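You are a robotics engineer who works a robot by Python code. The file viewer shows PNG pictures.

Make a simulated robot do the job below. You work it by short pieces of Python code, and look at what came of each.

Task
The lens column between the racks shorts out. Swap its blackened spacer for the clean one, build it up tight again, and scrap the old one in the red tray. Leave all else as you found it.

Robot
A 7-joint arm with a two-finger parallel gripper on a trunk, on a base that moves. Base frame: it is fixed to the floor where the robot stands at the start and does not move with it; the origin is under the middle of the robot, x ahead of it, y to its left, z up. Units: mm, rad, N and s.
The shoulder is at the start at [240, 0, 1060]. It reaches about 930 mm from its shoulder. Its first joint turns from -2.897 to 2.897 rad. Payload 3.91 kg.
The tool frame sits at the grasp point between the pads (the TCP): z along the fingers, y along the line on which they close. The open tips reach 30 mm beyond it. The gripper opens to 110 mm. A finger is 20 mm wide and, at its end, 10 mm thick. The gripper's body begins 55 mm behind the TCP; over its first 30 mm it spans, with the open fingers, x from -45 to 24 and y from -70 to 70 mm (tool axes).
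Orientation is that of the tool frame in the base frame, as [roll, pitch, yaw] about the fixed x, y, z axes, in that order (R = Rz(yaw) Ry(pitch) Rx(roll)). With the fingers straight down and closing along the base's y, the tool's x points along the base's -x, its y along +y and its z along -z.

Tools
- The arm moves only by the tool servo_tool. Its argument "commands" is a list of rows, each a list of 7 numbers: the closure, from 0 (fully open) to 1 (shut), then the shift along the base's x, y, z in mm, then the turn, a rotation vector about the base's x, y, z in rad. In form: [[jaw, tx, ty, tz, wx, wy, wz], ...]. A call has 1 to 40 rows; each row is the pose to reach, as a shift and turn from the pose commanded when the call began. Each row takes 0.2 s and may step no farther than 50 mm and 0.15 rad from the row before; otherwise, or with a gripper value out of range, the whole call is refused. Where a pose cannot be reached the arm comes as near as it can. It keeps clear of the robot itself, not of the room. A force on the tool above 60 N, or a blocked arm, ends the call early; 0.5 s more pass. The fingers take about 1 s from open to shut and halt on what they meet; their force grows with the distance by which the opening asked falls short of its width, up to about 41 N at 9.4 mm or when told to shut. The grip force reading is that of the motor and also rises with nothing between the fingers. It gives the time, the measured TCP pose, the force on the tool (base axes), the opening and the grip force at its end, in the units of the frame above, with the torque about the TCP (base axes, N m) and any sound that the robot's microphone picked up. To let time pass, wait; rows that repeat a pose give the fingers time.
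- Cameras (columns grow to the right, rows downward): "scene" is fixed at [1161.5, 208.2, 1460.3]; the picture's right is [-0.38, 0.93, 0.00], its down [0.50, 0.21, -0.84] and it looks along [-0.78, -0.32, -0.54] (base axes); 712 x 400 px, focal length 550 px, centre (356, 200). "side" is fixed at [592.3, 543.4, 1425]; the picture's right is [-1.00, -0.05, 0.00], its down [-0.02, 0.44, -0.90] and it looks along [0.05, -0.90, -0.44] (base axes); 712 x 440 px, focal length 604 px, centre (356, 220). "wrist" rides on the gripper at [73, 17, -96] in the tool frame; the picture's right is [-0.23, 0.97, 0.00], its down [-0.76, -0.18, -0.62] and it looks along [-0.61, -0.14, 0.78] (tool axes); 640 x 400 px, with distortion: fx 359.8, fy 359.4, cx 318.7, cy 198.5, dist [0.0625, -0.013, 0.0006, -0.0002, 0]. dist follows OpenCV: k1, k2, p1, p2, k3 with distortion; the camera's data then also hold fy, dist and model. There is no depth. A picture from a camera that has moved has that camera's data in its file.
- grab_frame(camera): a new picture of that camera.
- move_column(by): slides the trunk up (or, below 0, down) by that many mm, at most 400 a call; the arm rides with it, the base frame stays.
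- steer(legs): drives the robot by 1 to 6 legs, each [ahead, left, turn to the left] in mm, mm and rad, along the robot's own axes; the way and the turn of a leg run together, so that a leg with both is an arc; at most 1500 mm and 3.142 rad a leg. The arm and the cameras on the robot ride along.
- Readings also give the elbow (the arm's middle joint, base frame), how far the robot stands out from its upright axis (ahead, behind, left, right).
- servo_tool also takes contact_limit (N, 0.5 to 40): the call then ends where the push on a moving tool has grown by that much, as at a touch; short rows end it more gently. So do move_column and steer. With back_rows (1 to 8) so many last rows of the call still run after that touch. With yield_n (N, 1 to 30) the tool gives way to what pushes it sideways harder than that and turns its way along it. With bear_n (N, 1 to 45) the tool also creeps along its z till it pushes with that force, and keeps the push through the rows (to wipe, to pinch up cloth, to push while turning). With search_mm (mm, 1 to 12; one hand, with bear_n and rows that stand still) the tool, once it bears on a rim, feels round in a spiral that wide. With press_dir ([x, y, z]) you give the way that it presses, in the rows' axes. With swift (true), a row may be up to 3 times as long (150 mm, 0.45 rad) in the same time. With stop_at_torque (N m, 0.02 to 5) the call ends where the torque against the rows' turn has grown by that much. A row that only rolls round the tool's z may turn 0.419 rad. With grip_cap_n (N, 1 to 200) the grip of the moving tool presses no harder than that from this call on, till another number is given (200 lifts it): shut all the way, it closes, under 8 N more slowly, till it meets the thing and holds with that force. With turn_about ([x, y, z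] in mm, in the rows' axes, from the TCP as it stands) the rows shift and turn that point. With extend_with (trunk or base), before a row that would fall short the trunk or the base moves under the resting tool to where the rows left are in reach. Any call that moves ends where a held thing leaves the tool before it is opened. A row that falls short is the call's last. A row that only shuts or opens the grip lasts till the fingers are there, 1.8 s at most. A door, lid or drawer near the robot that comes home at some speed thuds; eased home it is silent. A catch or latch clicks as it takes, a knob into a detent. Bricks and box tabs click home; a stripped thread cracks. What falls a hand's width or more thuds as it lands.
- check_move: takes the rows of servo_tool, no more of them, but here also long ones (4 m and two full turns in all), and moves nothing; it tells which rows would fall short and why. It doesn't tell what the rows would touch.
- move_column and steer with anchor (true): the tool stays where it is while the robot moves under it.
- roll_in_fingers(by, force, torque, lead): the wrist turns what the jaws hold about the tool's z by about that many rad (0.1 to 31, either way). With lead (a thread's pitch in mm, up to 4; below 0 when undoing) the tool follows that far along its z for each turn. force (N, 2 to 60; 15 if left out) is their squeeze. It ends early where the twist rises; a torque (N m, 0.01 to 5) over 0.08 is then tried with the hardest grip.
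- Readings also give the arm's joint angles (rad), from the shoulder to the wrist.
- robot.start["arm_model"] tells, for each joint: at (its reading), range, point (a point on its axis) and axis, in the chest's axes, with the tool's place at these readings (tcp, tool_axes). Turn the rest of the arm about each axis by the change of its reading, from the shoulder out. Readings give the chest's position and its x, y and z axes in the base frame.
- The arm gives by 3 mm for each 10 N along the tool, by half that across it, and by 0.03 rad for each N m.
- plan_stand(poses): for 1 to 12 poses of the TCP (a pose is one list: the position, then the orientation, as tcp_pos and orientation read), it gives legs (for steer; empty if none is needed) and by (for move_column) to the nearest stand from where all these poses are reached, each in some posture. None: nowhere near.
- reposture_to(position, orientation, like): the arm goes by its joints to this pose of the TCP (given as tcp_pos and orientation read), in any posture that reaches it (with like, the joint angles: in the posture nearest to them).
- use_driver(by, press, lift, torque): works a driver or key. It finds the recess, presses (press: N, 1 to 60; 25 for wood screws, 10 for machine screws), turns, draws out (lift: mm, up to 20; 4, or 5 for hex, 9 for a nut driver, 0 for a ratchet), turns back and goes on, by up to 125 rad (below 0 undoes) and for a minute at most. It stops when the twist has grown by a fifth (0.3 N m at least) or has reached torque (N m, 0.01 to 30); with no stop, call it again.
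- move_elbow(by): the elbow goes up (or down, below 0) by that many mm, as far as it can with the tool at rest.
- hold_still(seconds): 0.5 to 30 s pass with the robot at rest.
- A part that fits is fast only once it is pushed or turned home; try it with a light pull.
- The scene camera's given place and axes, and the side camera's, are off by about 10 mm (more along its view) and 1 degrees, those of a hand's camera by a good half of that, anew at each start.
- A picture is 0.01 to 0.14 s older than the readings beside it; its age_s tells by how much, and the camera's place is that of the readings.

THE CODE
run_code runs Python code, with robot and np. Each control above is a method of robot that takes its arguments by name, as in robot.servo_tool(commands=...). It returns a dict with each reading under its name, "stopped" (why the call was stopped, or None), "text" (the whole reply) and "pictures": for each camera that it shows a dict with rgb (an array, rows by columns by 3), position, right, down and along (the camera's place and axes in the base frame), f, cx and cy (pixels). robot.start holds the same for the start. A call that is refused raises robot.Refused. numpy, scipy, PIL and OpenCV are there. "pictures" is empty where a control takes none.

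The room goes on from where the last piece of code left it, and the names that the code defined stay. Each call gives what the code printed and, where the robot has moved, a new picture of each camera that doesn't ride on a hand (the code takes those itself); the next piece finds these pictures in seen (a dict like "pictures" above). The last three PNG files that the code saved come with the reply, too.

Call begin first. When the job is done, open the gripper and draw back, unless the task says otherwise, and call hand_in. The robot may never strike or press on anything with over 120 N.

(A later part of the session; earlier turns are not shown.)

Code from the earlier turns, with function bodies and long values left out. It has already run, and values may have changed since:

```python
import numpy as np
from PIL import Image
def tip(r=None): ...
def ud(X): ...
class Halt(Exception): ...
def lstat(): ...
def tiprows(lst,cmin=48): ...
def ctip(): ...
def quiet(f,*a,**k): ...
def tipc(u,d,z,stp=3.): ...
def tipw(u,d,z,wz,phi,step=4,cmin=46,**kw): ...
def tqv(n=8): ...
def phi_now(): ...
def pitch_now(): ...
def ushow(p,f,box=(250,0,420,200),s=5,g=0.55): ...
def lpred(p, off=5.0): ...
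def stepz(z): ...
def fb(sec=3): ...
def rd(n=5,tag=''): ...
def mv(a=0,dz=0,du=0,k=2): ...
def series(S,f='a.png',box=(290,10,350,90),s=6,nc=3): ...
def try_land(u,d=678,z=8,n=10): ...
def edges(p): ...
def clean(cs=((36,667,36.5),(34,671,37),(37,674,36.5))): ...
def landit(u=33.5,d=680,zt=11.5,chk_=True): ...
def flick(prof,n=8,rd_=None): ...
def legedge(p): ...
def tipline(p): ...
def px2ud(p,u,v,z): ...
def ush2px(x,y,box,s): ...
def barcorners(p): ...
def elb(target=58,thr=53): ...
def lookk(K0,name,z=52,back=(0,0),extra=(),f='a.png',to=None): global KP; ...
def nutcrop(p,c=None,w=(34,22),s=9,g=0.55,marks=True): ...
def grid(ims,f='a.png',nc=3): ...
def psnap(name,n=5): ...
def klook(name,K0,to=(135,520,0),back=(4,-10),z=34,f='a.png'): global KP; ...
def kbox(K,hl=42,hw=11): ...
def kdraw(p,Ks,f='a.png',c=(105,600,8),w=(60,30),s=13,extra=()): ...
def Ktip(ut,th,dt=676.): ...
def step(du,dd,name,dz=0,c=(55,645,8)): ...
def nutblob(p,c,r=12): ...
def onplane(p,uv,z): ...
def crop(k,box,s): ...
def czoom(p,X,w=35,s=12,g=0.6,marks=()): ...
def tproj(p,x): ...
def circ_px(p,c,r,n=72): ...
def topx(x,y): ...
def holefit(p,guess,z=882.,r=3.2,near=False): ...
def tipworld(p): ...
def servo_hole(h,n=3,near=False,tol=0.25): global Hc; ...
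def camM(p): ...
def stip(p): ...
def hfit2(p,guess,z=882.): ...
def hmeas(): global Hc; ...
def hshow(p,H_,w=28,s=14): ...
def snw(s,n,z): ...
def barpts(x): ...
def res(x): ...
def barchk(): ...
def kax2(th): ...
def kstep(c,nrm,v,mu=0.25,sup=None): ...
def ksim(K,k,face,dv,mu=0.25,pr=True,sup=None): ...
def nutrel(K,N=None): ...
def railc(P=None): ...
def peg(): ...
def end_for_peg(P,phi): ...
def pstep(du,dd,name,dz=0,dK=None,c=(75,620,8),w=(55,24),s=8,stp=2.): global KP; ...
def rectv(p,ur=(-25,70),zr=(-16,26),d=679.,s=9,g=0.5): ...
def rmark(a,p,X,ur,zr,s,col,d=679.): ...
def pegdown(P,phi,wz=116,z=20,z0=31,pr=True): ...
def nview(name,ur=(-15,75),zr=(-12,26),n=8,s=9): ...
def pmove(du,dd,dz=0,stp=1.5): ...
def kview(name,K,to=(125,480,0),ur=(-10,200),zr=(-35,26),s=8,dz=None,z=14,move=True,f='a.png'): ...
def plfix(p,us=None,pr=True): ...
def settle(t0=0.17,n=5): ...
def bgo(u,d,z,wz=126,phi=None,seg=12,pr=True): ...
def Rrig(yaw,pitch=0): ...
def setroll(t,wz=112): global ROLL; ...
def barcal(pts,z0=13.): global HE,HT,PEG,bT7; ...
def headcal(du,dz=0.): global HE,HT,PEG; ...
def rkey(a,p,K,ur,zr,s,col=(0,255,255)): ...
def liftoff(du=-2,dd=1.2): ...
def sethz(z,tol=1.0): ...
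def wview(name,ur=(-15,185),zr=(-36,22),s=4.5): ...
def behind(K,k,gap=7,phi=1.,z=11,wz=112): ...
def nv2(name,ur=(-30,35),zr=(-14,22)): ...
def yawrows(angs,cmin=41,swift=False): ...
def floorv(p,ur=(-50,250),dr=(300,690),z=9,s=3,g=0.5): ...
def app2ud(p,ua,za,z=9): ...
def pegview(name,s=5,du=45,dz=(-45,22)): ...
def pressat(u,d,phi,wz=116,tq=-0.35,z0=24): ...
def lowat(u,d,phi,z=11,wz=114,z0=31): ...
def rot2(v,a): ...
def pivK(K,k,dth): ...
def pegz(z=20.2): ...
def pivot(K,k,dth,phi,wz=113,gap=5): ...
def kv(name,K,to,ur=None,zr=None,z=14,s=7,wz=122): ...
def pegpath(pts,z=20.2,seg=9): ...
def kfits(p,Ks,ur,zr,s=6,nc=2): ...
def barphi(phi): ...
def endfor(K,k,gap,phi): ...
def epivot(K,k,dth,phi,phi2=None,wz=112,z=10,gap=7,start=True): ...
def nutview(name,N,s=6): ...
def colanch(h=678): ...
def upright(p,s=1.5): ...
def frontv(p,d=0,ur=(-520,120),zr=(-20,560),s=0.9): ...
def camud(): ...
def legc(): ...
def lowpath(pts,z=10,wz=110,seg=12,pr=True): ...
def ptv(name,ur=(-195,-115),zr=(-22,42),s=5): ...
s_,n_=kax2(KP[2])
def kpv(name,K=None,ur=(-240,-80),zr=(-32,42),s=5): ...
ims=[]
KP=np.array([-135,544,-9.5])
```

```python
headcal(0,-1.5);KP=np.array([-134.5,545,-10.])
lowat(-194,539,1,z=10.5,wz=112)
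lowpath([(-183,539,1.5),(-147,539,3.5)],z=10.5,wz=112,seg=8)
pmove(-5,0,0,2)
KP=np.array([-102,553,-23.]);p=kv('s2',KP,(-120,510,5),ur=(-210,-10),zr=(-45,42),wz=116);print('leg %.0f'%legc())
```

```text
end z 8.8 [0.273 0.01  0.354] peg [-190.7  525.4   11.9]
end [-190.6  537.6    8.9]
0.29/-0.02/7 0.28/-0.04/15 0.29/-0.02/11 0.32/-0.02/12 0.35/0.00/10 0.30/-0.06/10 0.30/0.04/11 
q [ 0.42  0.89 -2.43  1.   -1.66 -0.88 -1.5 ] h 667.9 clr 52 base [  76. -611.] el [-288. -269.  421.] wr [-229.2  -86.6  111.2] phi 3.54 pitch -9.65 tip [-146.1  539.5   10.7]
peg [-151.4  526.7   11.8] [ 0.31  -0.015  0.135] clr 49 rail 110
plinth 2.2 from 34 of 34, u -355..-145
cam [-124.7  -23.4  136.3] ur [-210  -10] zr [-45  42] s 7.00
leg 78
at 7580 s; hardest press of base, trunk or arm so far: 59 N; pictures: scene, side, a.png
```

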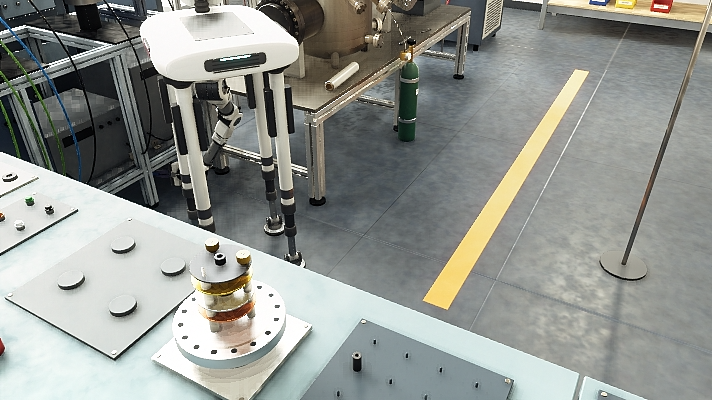

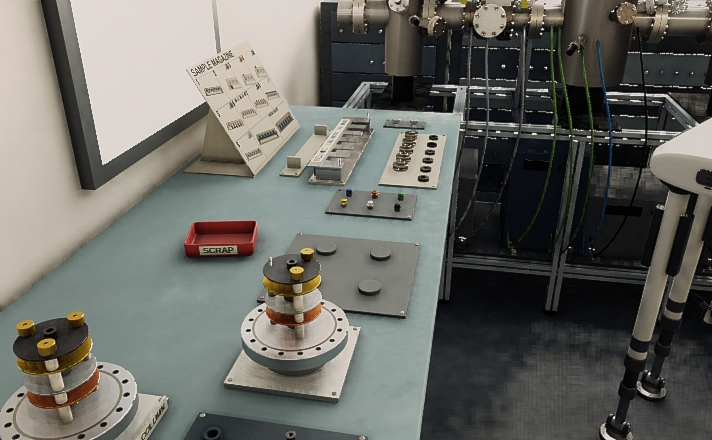

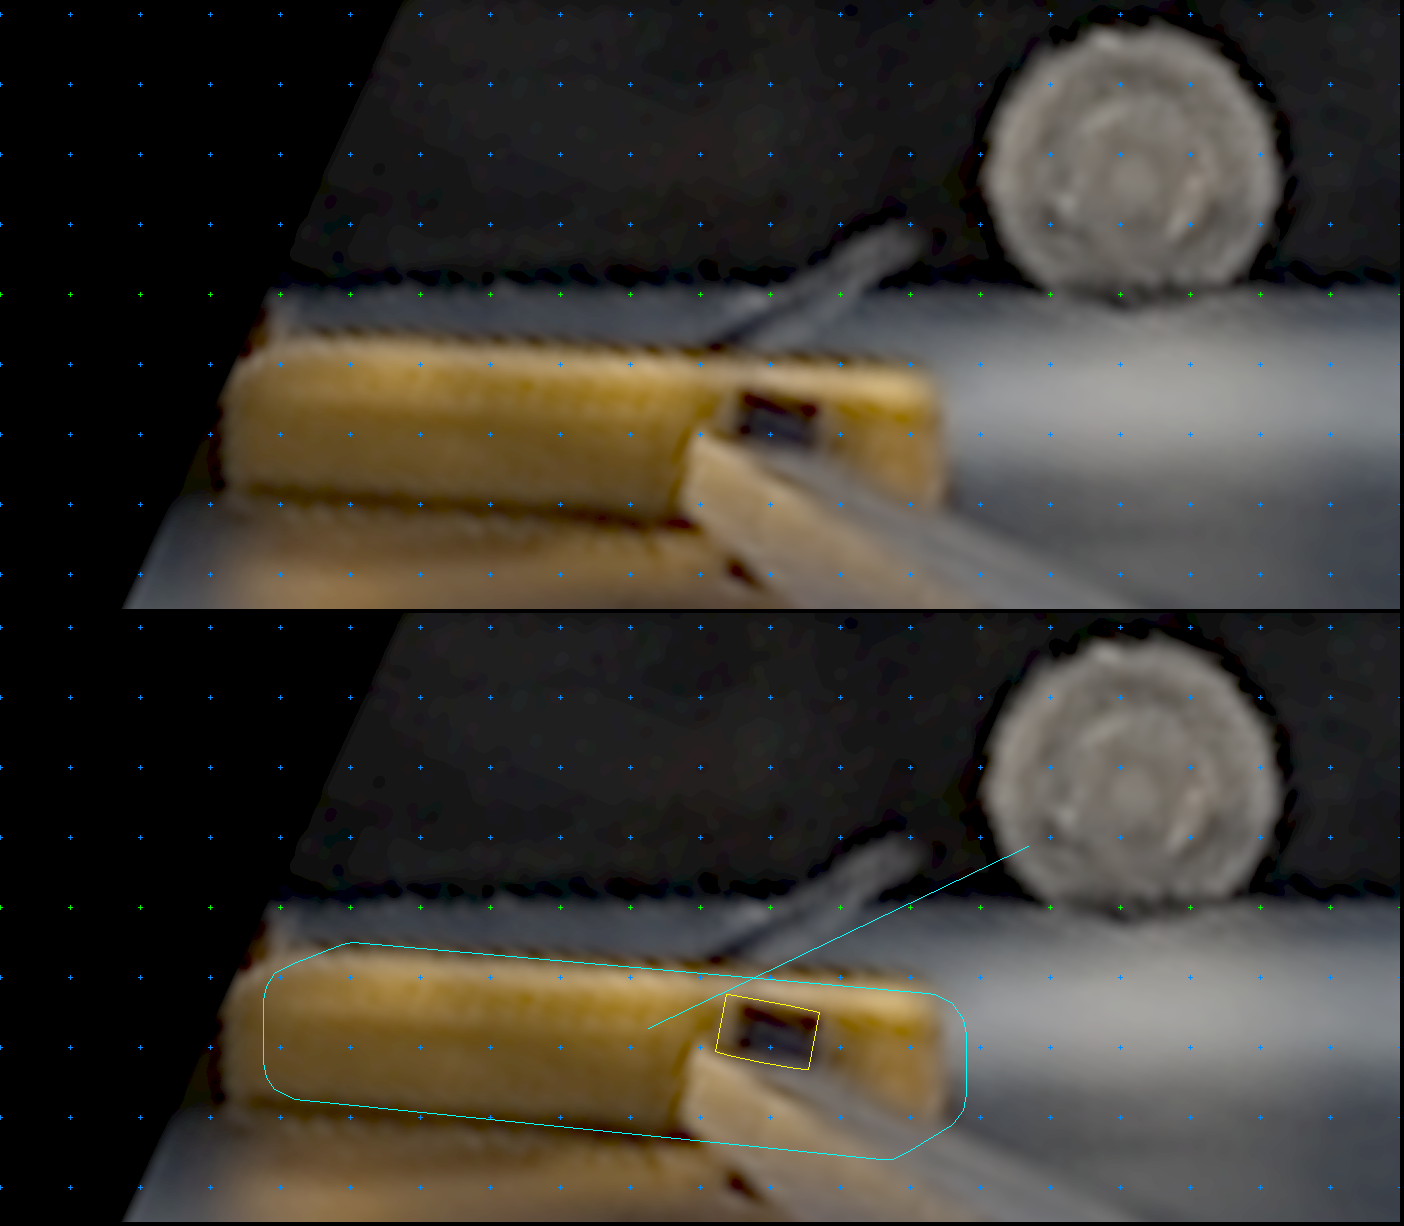

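```python
KP=np.array([-98,549,-17.5]);E=endfor(KP,17,7,7.5);print(E)
lowat(E[0],E[1],7.5,z=9.5,wz=112);print('leg %.0f'%legc())
def creep(du,dd,n,tqmax=0.24,fmax=2.5,z=9.5,every=2,name='t',**kw):
    ims=[]
    for i in range(n):
        e=z-ud(tip())[2];dz=0.4*e*(abs(e)>1.2)
        quiet(tiprows,[(du/2,dd/2,dz/2),(du,dd,dz),(du,dd,dz)],cmin=41);t=tqv(2);print(ud(tip()).round(1),t);elb()
        if railc()<42 or legc()<42: raise Halt('frame')
        stop=abs(t[1])>tqmax or t[2]<-fmax
        if i%every==every-1 or stop: ims.append(kpv(name+str(i),**kw))
        if stop: break
    return ims
ims=creep(-0.3,2.6,9,every=3,ur=(-250,-100),zr=(-25,42));grid(ims,nc=2)
```

```text
[-69.41910446 539.15267098]
end z 7.7 [0.34  0.02  1.182] peg [-69.6 526.2   9.7]
end [-66.1 537.5   8.1]
leg 45
[-68.6 540.3   8.7] [0.305 0.005 0.089]
[-69.4 543.9   9.1] [0.285 0.025 0.087]
[-68.  545.9   6.9] [0.305 0.065 0.369]
[-70.3 547.5   6.5] [ 0.295  0.035 -0.437]
[-70.1 551.4   8. ] [0.32  0.03  0.035]
[-69.4 555.5  12.7] [ 0.29   0.075 -0.278]
[-66.2 556.7  11.5] [ 0.265  0.3   -2.564]
at 7615 s; hardest press of base, trunk or arm so far: 59 N; pictures: scene, side, a.png
```

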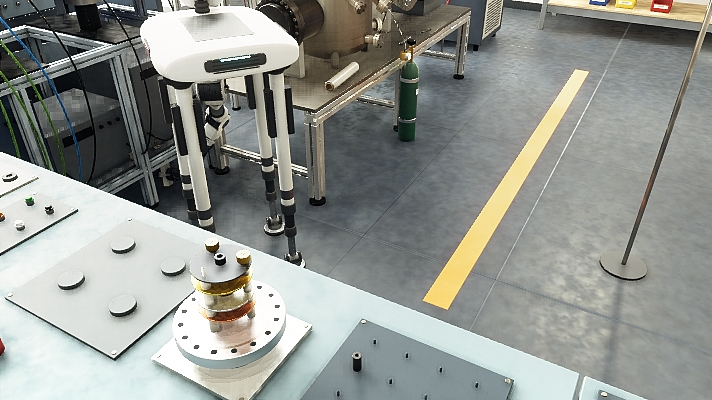

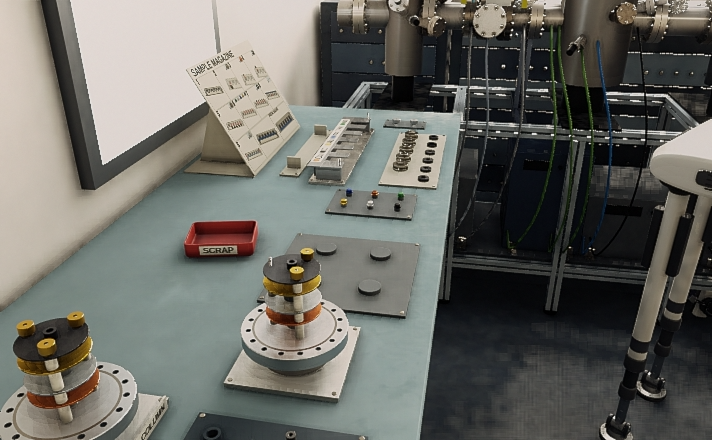

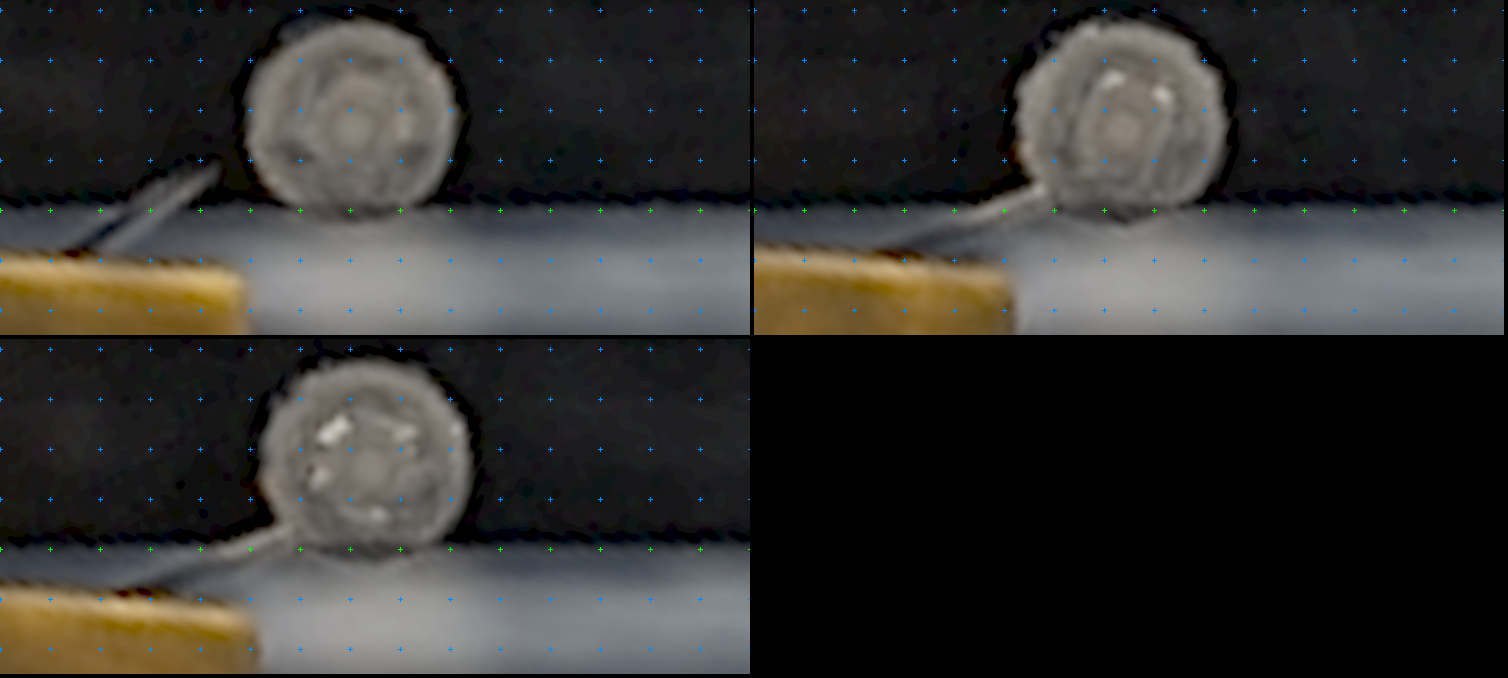

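```python
pmove(-1,-7,0,1.5);KP=np.array([-98,555,-25.])
pegdown(np.array([-109.,605.5]),5.5,wz=110,z=16);sethz(12.6,0.9);elb();print('leg %.0f rail %.0f'%(legc(),railc()))
Image.fromarray(kpv('t9',KP,ur=(-200,-70),zr=(-32,25),s=10)).save('a.png');print(peg(),tqv(2));lstat()
```

```text
peg [-74.5 538.7  14. ] [ 0.305 -0.02  -0.258] clr 46 rail 93
peg [-108.6  608.    18.8] wanted [-109.   605.5] end z 16.9 [ 0.274 -0.015  0.204] clr 45 rail 42
end z 12.0 [ 0.289  0.03  -0.056] peg [-108.7  607.5   13.9]
leg 79 rail 39
[-109.12205818  607.57642241   13.95113536] [ 0.265  0.    -0.088]
q [ 0.    0.9  -2.49  0.63 -1.43 -0.93 -1.26] h 663.4 clr 53 base [  76. -611.] el [-211. -193.  418.] wr [-213.7   -3.8  110. ] phi 5.61 pitch -9.43 tip [-107.9  619.2   11.9]
at 7640 s; hardest press of base, trunk or arm so far: 59 N; pictures: scene, side, a.png
```

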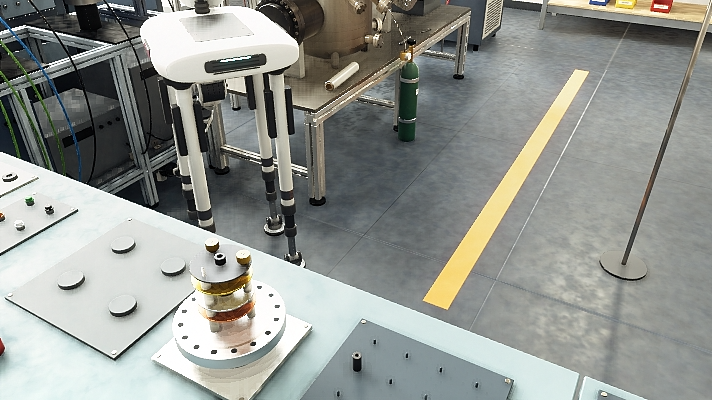

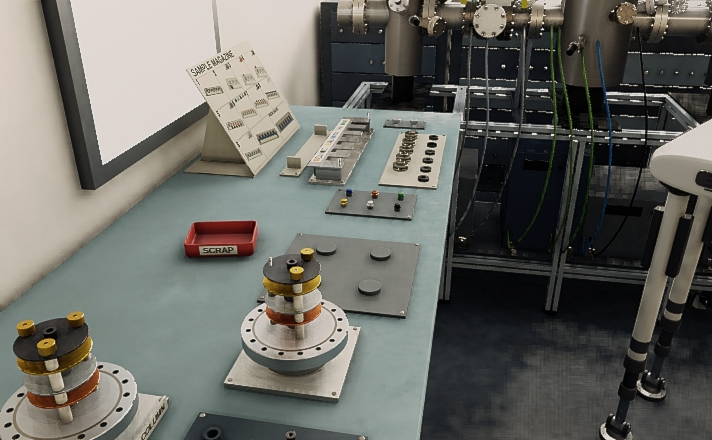

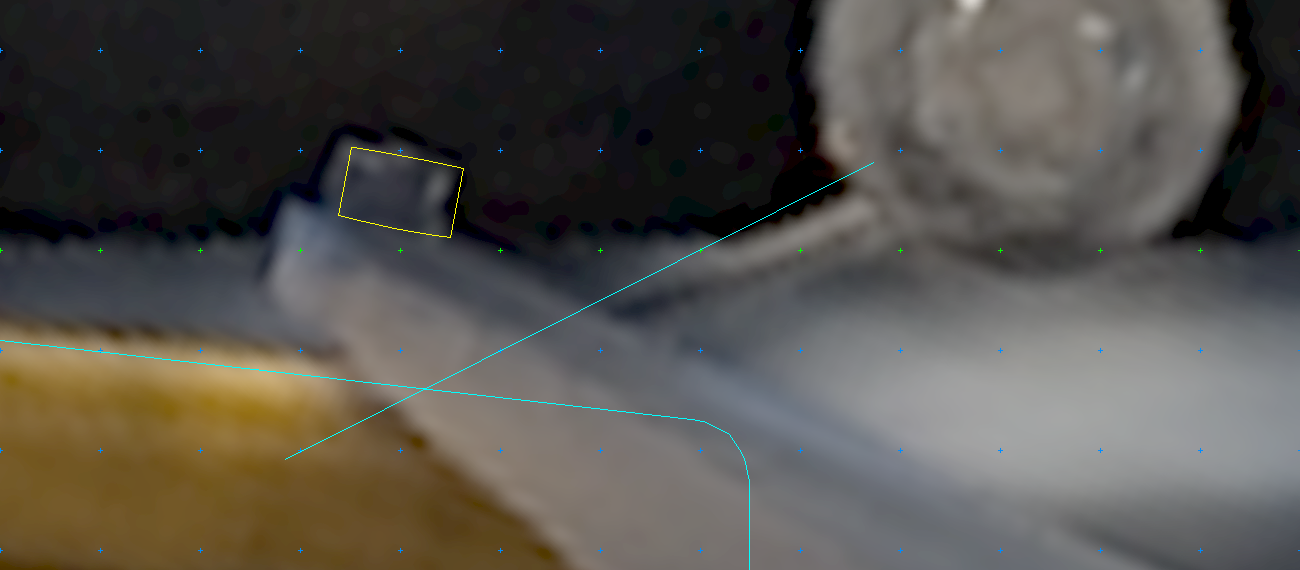

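```python
headcal(0.8);pmove(0,-3,0,1.5)
def sweep(du,dd,n,z=12.3,every=3,name='u',K=None,stop=0.3,**kw):
    ims=[]
    for i in range(n):
        c=ctip();e=z-ud(tip())[2];zc=np.clip(c[2]+0.5*e*(abs(e)>0.8),z-3,z+2.5);ph=phi_now()+np.degrees(du/630)*0.9
        quiet(tipw,c[0]+du,c[1]+dd,zc,110,ph,step=1.2,cmin=42);t=tqv(2);print(ud(tip()).round(1),t,'rail %.0f'%railc());elb()
        if railc()<39 or legc()<42: raise Halt('frame')
        if t[0]<0.15: z+=0.5
        if i%every==every-1: ims.append(kpv(name+str(i),K,**kw))
        if abs(t[1])>stop: break
    return ims
grid(sweep(-5,0.2,9,K=KP,ur=(-250,-100),zr=(-25,42)),nc=2);lstat()
```

```text
peg [-109.3  605.2   14. ] [ 0.305 -0.005 -0.095] clr 53 rail 41
[-111.3  617.3   12. ] [ 0.28   0.025 -0.415] rail 40
[-118.1  618.    11.9] [ 0.275 -0.02   0.818] rail 43
[-120.6  617.4   13.9] [0.276 0.17  0.213] rail 43
[-126.8  617.8   13.1] [ 0.285 -0.025  0.203] rail 43
[-134.   618.    12.5] [0.27  0.105 0.298] rail 45
[-134.5  618.    12.7] [0.287 0.195 0.179] rail 43
[-143.6  618.5   11.9] [ 0.185 -0.01  -0.37 ] rail 44
[-144.5  618.8   12.6] [0.201 0.245 0.302] rail 45
[-153.8  619.3   12.3] [0.205 0.09  0.286] rail 45
q [ 0.04  0.9  -2.47  0.66 -1.38 -0.93 -1.33] h 663.7 clr 54 base [  76. -611.] el [-220. -199.  418.] wr [-215.9   -9.9  110.2] phi 1.55 pitch -9.43 tip [-153.8  619.1   12.3]
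at 7666 s; hardest press of base, trunk or arm so far: 59 N; pictures: scene, side, a.png
```

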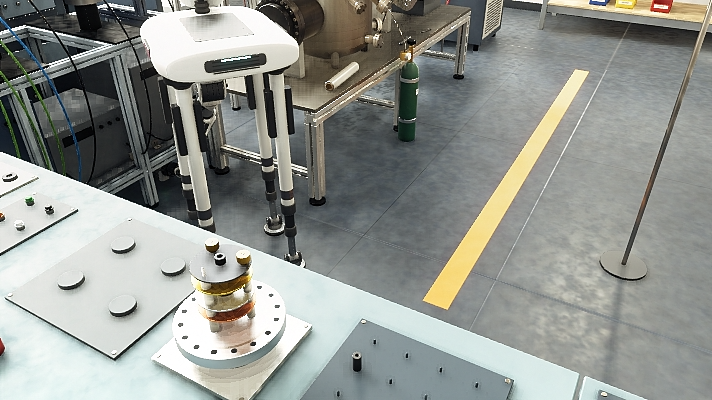

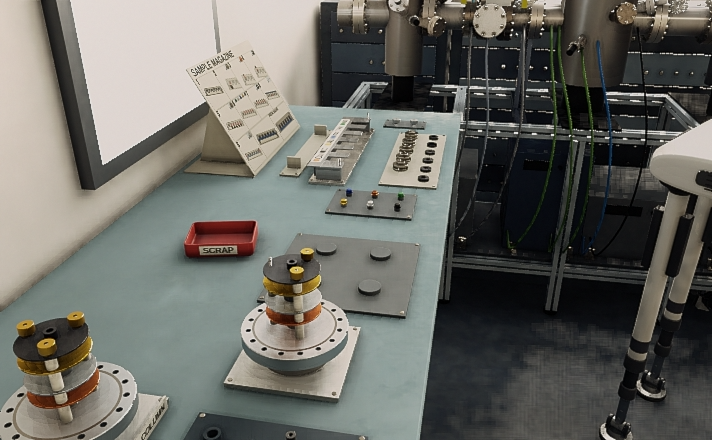

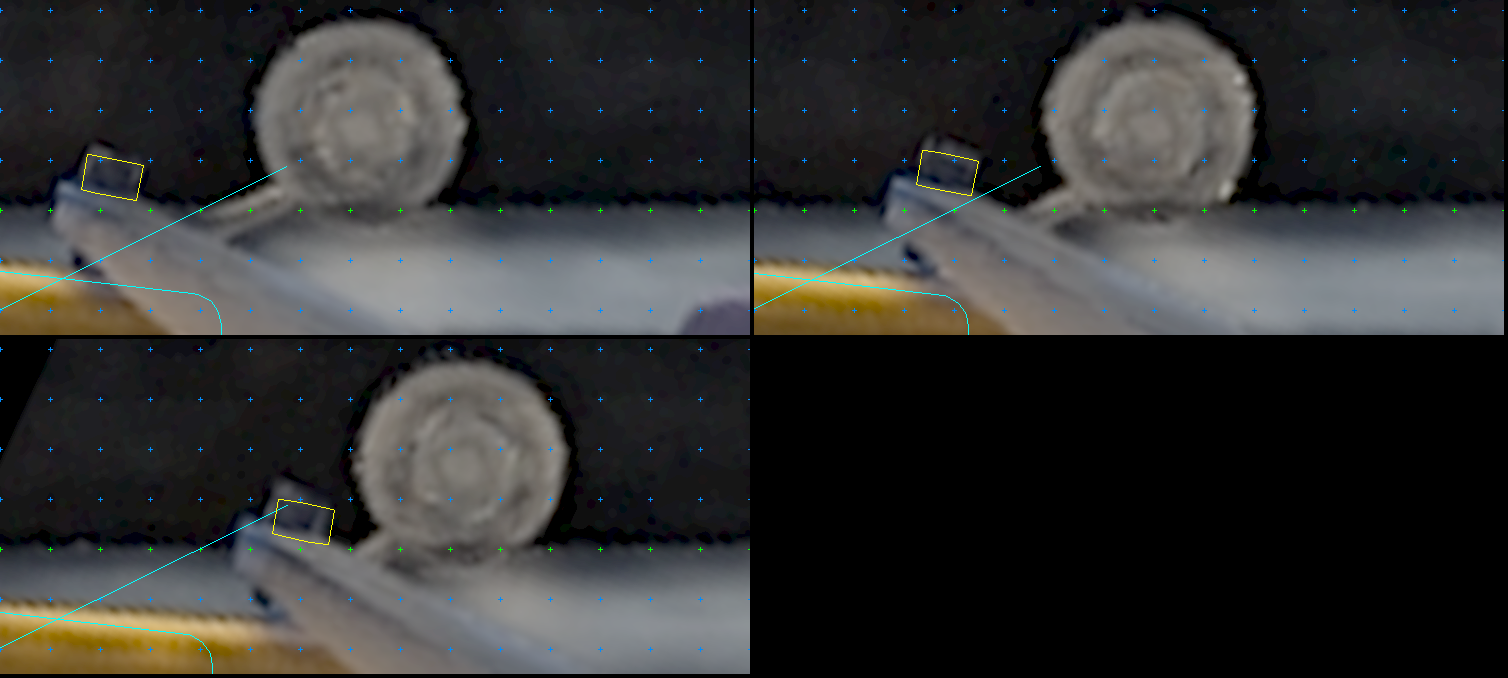

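```python
grid(sweep(-5,0.2,9,z=12.6,K=KP,ur=(-290,-140),zr=(-25,42),name='v'),nc=2);lstat()
```

```text
[-155.6  619.4   12.7] [0.215 0.18  0.086] rail 45
[-161.5  620.9   13.9] [0.211 0.035 0.271] rail 45
[-167.7  619.9   10. ] [ 0.275 -0.015  0.599] rail 46
[-172.3  620.7   12. ] [0.297 0.01  0.332] rail 44
[-177.5  618.9   14.1] [ 0.318  0.005 -0.436] rail 46
[-183.2  619.6   11.7] [0.307 0.    0.758] rail 46
[-188.6  620.2   11.7] [ 0.286 -0.005  0.206] rail 46
[-190.   621.3   12. ] [0.322 0.02  0.393] rail 45
[-196.1  620.5   11.2] [0.312 0.    0.588] rail 46
q [ 0.07  0.89 -2.42  0.66 -1.39 -0.91 -1.36] h 663.5 clr 53 base [  76. -611.] el [-226. -203.  415.] wr [-223.1  -10.6  109.8] phi -1.64 pitch -9.31 tip [-196.1  621.    13.2]
at 7690 s; hardest press of base, trunk or arm so far: 59 N; pictures: scene, side, a.png
```

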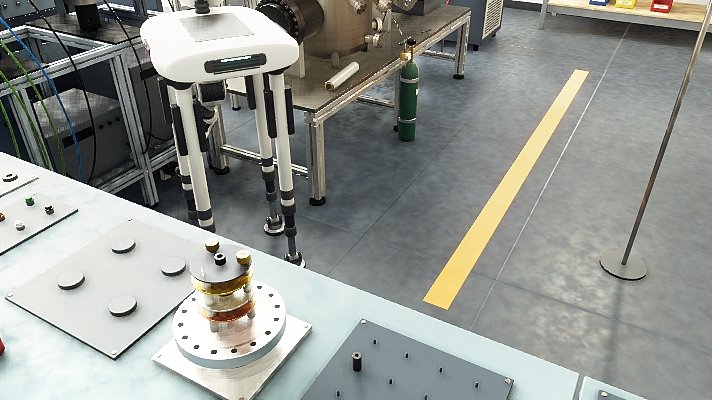

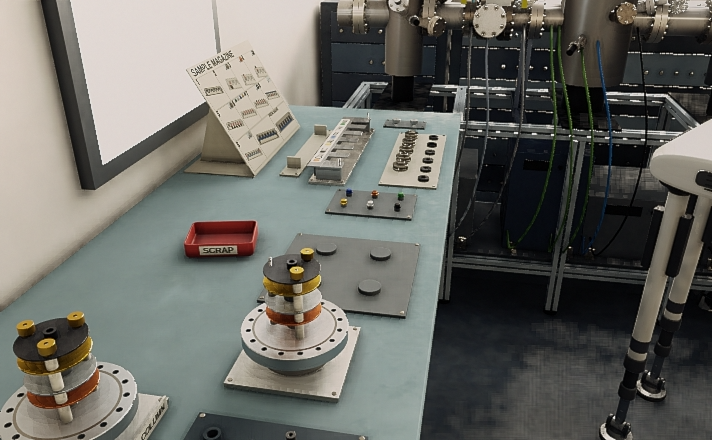

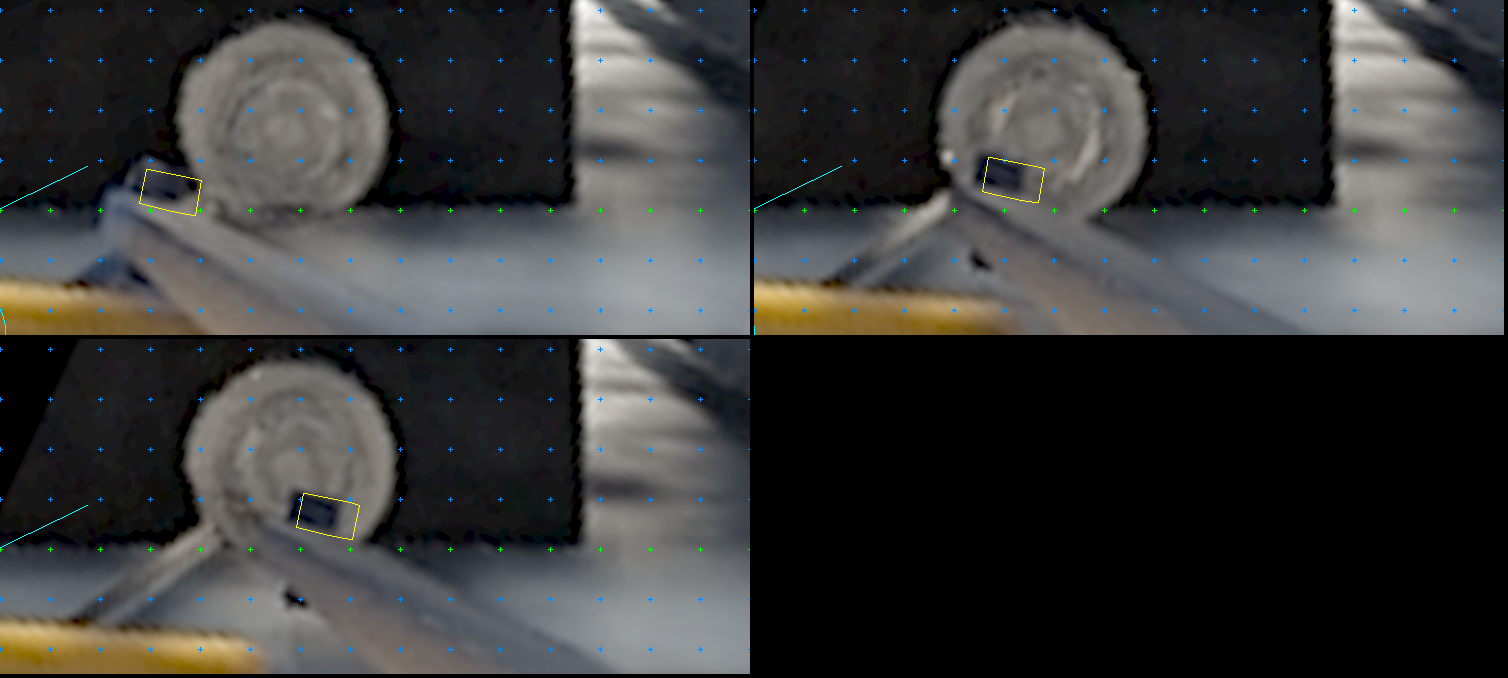

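```python
headcal(2.7)
def sweep(du,dd,n,z=12.3,name='u',K=None,stop=0.32,**kw):
    seen_=0;free=0
    for i in range(n):
        c=ctip();e=z-ud(tip())[2];zc=np.clip(c[2]+0.5*e*(abs(e)>0.8),z-3,z+2.5);ph=phi_now()+np.degrees(du/630)*0.9
        quiet(tipw,c[0]+du,c[1]+dd,zc,110,ph,step=1.2,cmin=42);t=tqv(2);print('%.0f z%.1f %.2f/%.2f |'%(*ud(tip())[[0,2]],t[0],t[1]),end=' ');elb()
        if railc()<39 or legc()<42: raise Halt('frame')
        if t[0]<0.12: z+=0.5
        on=abs(t[1])>0.05 or t[0]<0.24;seen_+=on;free=0 if on else free+1
        if abs(t[1])>stop or (seen_>=1 and free>=3): break
    print();return kpv(name,K,**kw)
def pegreset(u,d=604.,z=12.,wu=-218):
    c=ctip();quiet(tiprows,[(0,-1,3),(0,-2,8),(0,-3,13),(0,-3,13)],cmin=41);elb();phi=float(np.round((u-43-wu)/10.9,1));E=end_for_peg(np.array([u,d]),phi)
    quiet(bgo,E[0],E[1],25,110,phi,seg=15,pr=False);elb();dz=z+1.5-ud(tip())[2];quiet(tiprows,[(0,0,dz*(i+1)/5) for i in range(5)]+[(0,0,dz)]*2,cmin=41);elb();sethz(z,0.9);elb()
pegreset(-154);ims=[kpv('w0',KP,ur=(-290,-140),zr=(-25,42))]
ims.append(sweep(-5,0.1,10,z=11.8,K=KP,ur=(-290,-140),zr=(-25,42),name='w1'));grid(ims,nc=2);lstat()
```

```text
end z 12.3 [ 0.29  -0.02   0.013] peg [-153.4  606.4   14.2]
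-157 z14.7 0.27/-0.02 | -162 z12.5 0.26/-0.03 | -165 z12.3 0.33/0.01 | -170 z13.2 0.34/-0.01 | -176 z10.2 0.28/0.03 | -183 z11.7 0.33/0.01 | -189 z12.2 0.28/0.01 | -194 z13.9 0.32/0.00 | -198 z12.1 0.32/0.01 | -200 z11.5 0.31/0.01 | 
q [ 0.09  0.91 -2.45  0.69 -1.36 -0.92 -1.36] h 657.1 clr 51 base [  76. -611.] el [-232. -204.  415.] wr [-227.7  -11.4  108.5] phi -1.78 pitch -9.52 tip [-199.6  620.2   10.3]
at 7730 s; hardest press of base, trunk or arm so far: 59 N; pictures: scene, side, a.png
```

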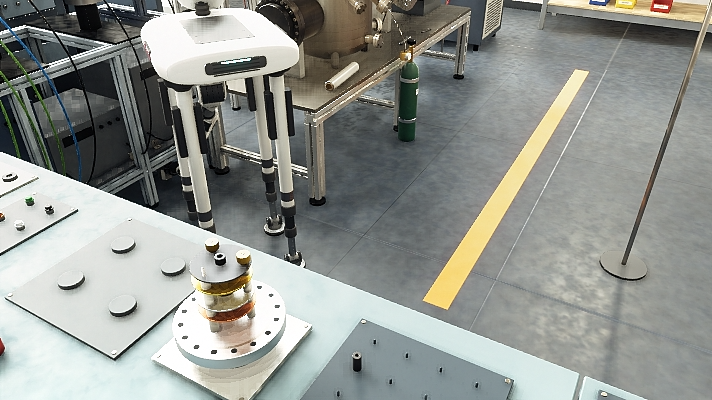

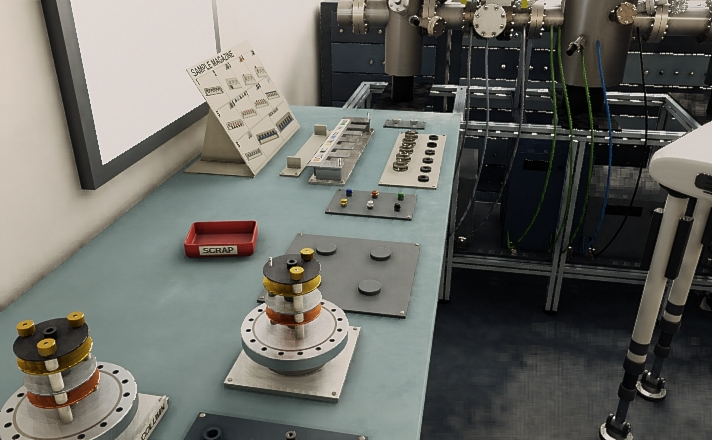

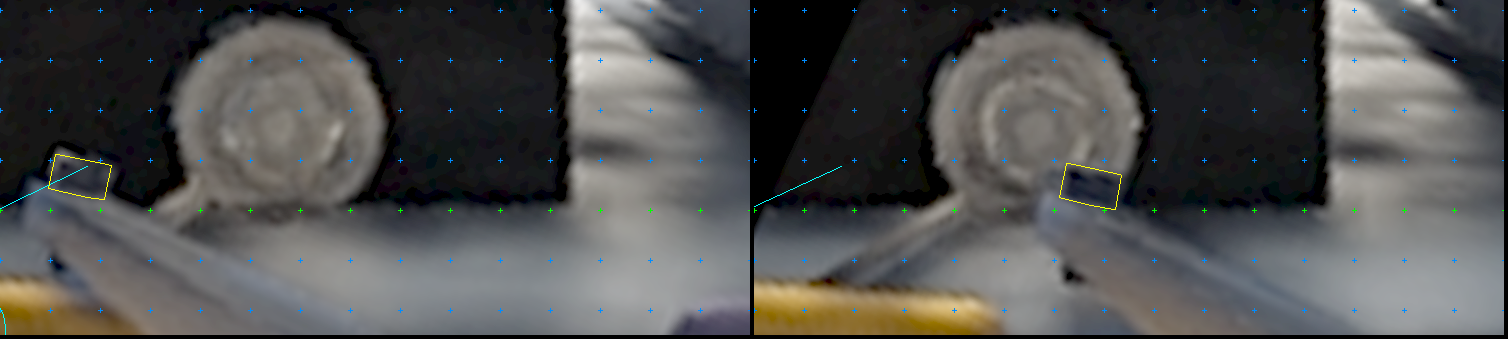

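```python
colanch(678) if False else None
quiet(tipc,ctip()[0],ctip()[1]-15,32);elb();KP=np.array([-146,545,-14.5]);PU=np.array([-196.,672.])
p=kv('x0',KP,(-175,510,0),ur=(-240,-70),zr=(-45,42),wz=116,s=6);colanch(678)
```

```text
plinth 2.0 from 37 of 37, u -400..-217
cam [-137.9  -21.1  134.4] ur [-240  -70] zr [-45  42] s 6.00
q [ 0.42  0.93 -2.56  1.09 -1.48 -0.99 -1.6 ] h 675.6 clr 64 base [  76. -611.] el [-298. -269.  436.] wr [-223.2 -119.9  115.4] phi 0.16 pitch -9.88 tip [-173.6  509.7   13.1]
at 7750 s; hardest press of base, trunk or arm so far: 59 N; pictures: scene, side, a.png
```

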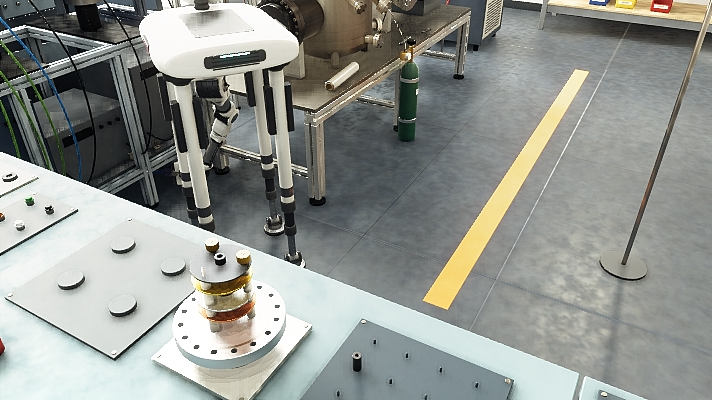

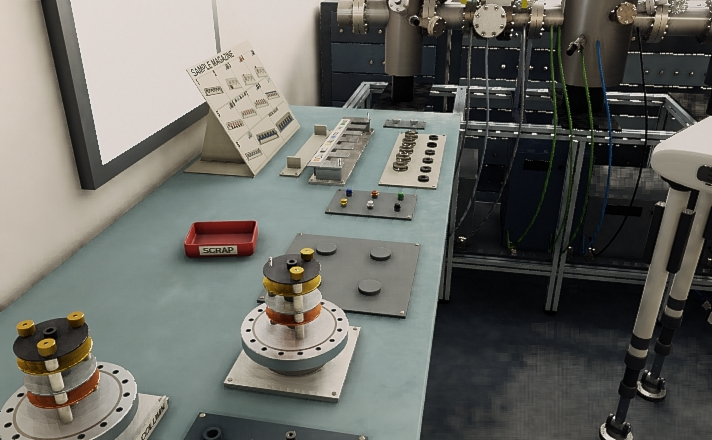

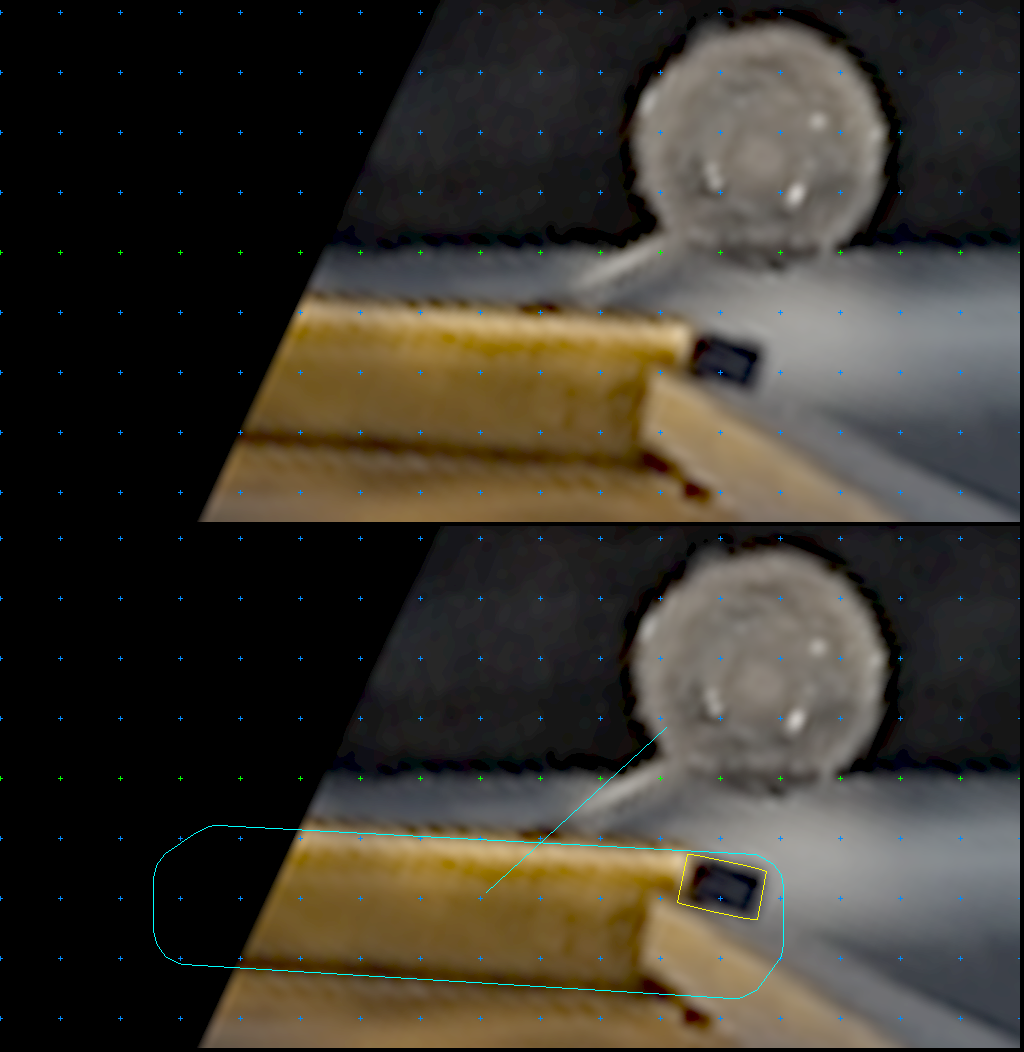

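```python
lowat(-200,536,-2,z=10,wz=112)
lowpath([(-187,536,-1),(-152,538,2.3)],z=10,wz=112,seg=8)
pmove(-5,0,0,2)
KP=np.array([-106,555,-24.]);p=kv('x1',KP,(-125,505,4.5),ur=(-230,-20),zr=(-45,42),wz=116,s=6);print('leg %.0f'%legc())
```

```text
end z 8.4 [0.281 0.    0.643] peg [-198.6  523.8   10.1]
end [-199.3  535.4    8.1]
0.29/0.00/10 0.31/0.00/11 0.31/0.00/10 0.31/0.00/10 0.30/-0.07/9 0.29/-0.03/11 0.34/0.01/11 
q [ 0.39  0.87 -2.44  0.97 -1.62 -0.9  -1.51] h 675.3 clr 55 base [  76. -611.] el [-281. -265.  423.] wr [-225.7  -91.6  111.8] phi 2.32 pitch -9.78 tip [-152.4  535.9   10.7]
peg [-156.4  525.8   12.3] [ 0.293 -0.01  -0.215] clr 51 rail 112
plinth 2.3 from 29 of 29, u -367..-169
cam [-128.4  -27.7  133.7] ur [-230  -20] zr [-45  42] s 6.00
leg 82
at 7793 s; hardest press of base, trunk or arm so far: 59 N; pictures: scene, side, a.png
```

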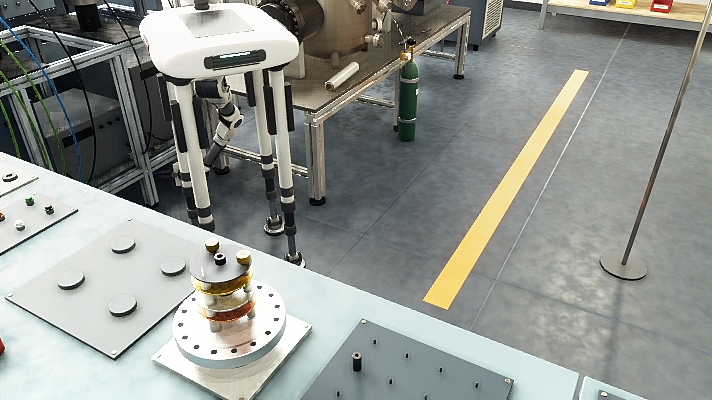

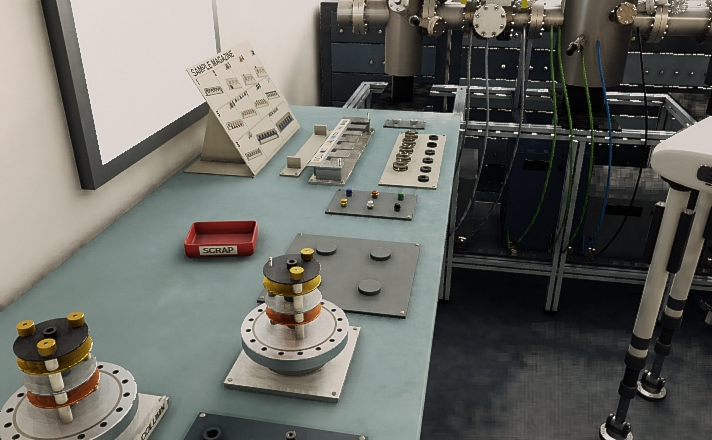

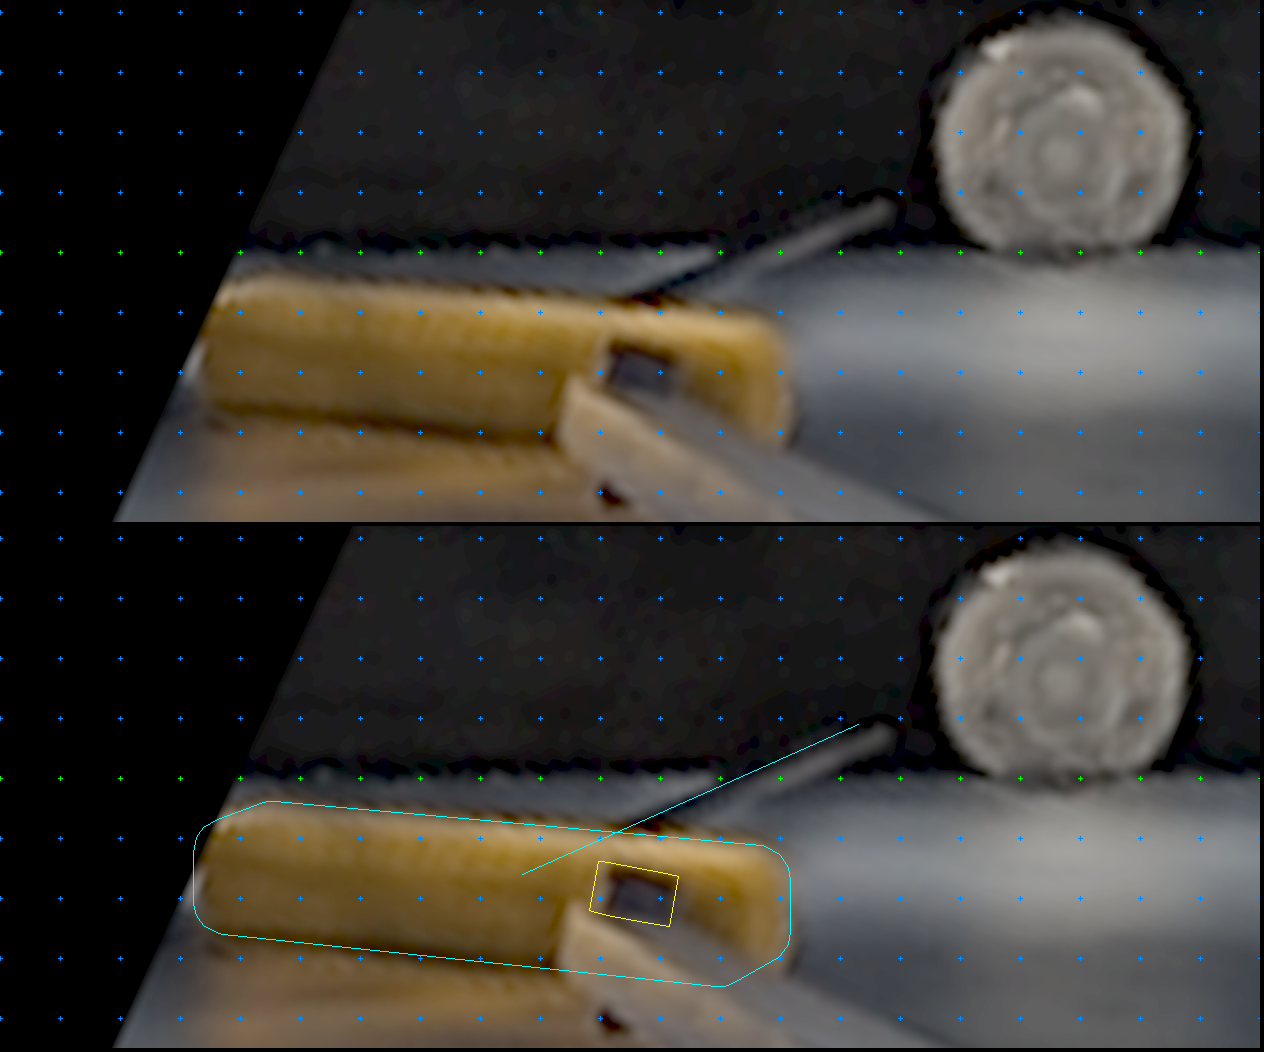

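```python
KP=np.array([-107,555,-25.5]);E=endfor(KP,24,7,6.8);print(E)
lowat(E[0],E[1],6.8,z=9,wz=112);print('leg %.0f'%legc())
ims=creep(-0.5,2.6,12,z=9,every=3,tqmax=0.3,ur=(-280,-130),zr=(-25,42),name='x2');grid(ims,nc=2)
```

```text
[-70.62458847 551.37833712]
end z 9.4 [ 0.29   0.02  -0.283] peg [-73.2 539.3  10.9]
end [-71.6 551.    8.9]
leg 45
[-70.4 552.1   9.4] [0.285 0.005 0.174]
[-72.6 554.4   8.2] [0.325 0.    0.063]
[-71.8 558.9   8.6] [0.315 0.    0.418]
[-71.1 561.7   9. ] [0.295 0.025 0.091]
[-73.  563.6   8.6] [0.285 0.035 0.447]
[-72.6 566.6   9.6] [ 0.325  0.085 -0.263]
[-70.9 567.2   8.8] [ 0.345  0.365 -0.041]
at 7824 s; hardest press of base, trunk or arm so far: 59 N; pictures: scene, side, a.png
```

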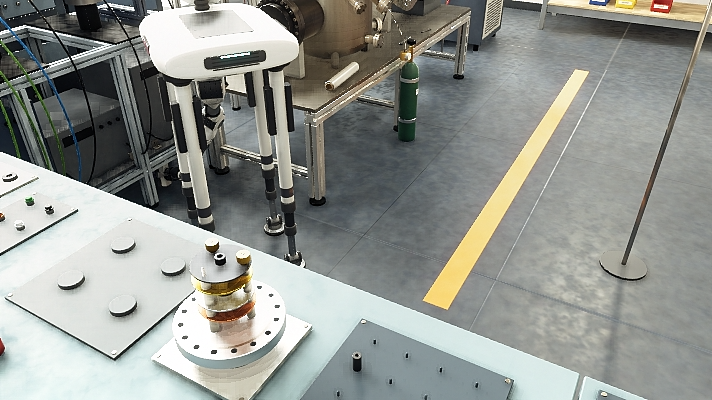

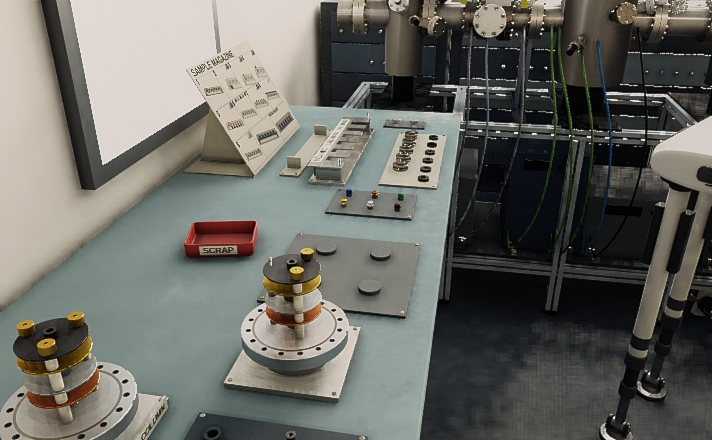

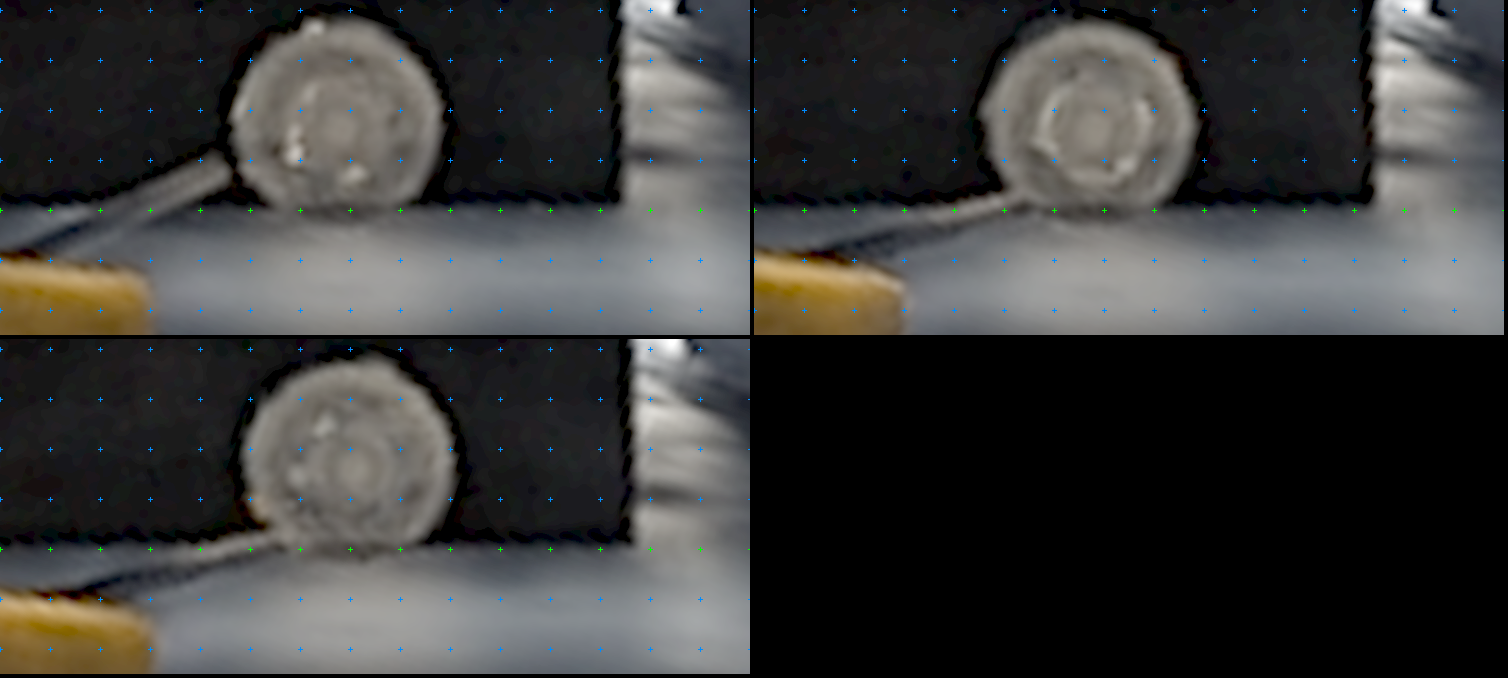

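```python
print(tqv(4),ctip(),ud(tip()))
ims=creep(0.6,1.3,4,z=9,every=1,tqmax=0.5,fmax=4,ur=(-260,-90),zr=(-35,42),name='x3',K=np.array([-105,562,-33.]));grid(ims,nc=2)
```

```text
[ 0.32   0.29  -0.328] [-74.12458847 569.57833712  10.57551646] [-72.23784067 567.87522526   8.88915452]
[-72.8 568.5  10.1] [ 0.34  0.25 -0.37]
[-70.3 571.1   7.7] [ 0.335  0.215 -0.7  ]
[-72.  572.5   9.5] [ 0.31   0.2   -0.444]
[-70.4 573.1   9. ] [ 0.33   0.175 -0.823]
at 7836 s; hardest press of base, trunk or arm so far: 59 N; pictures: scene, side, a.png
```

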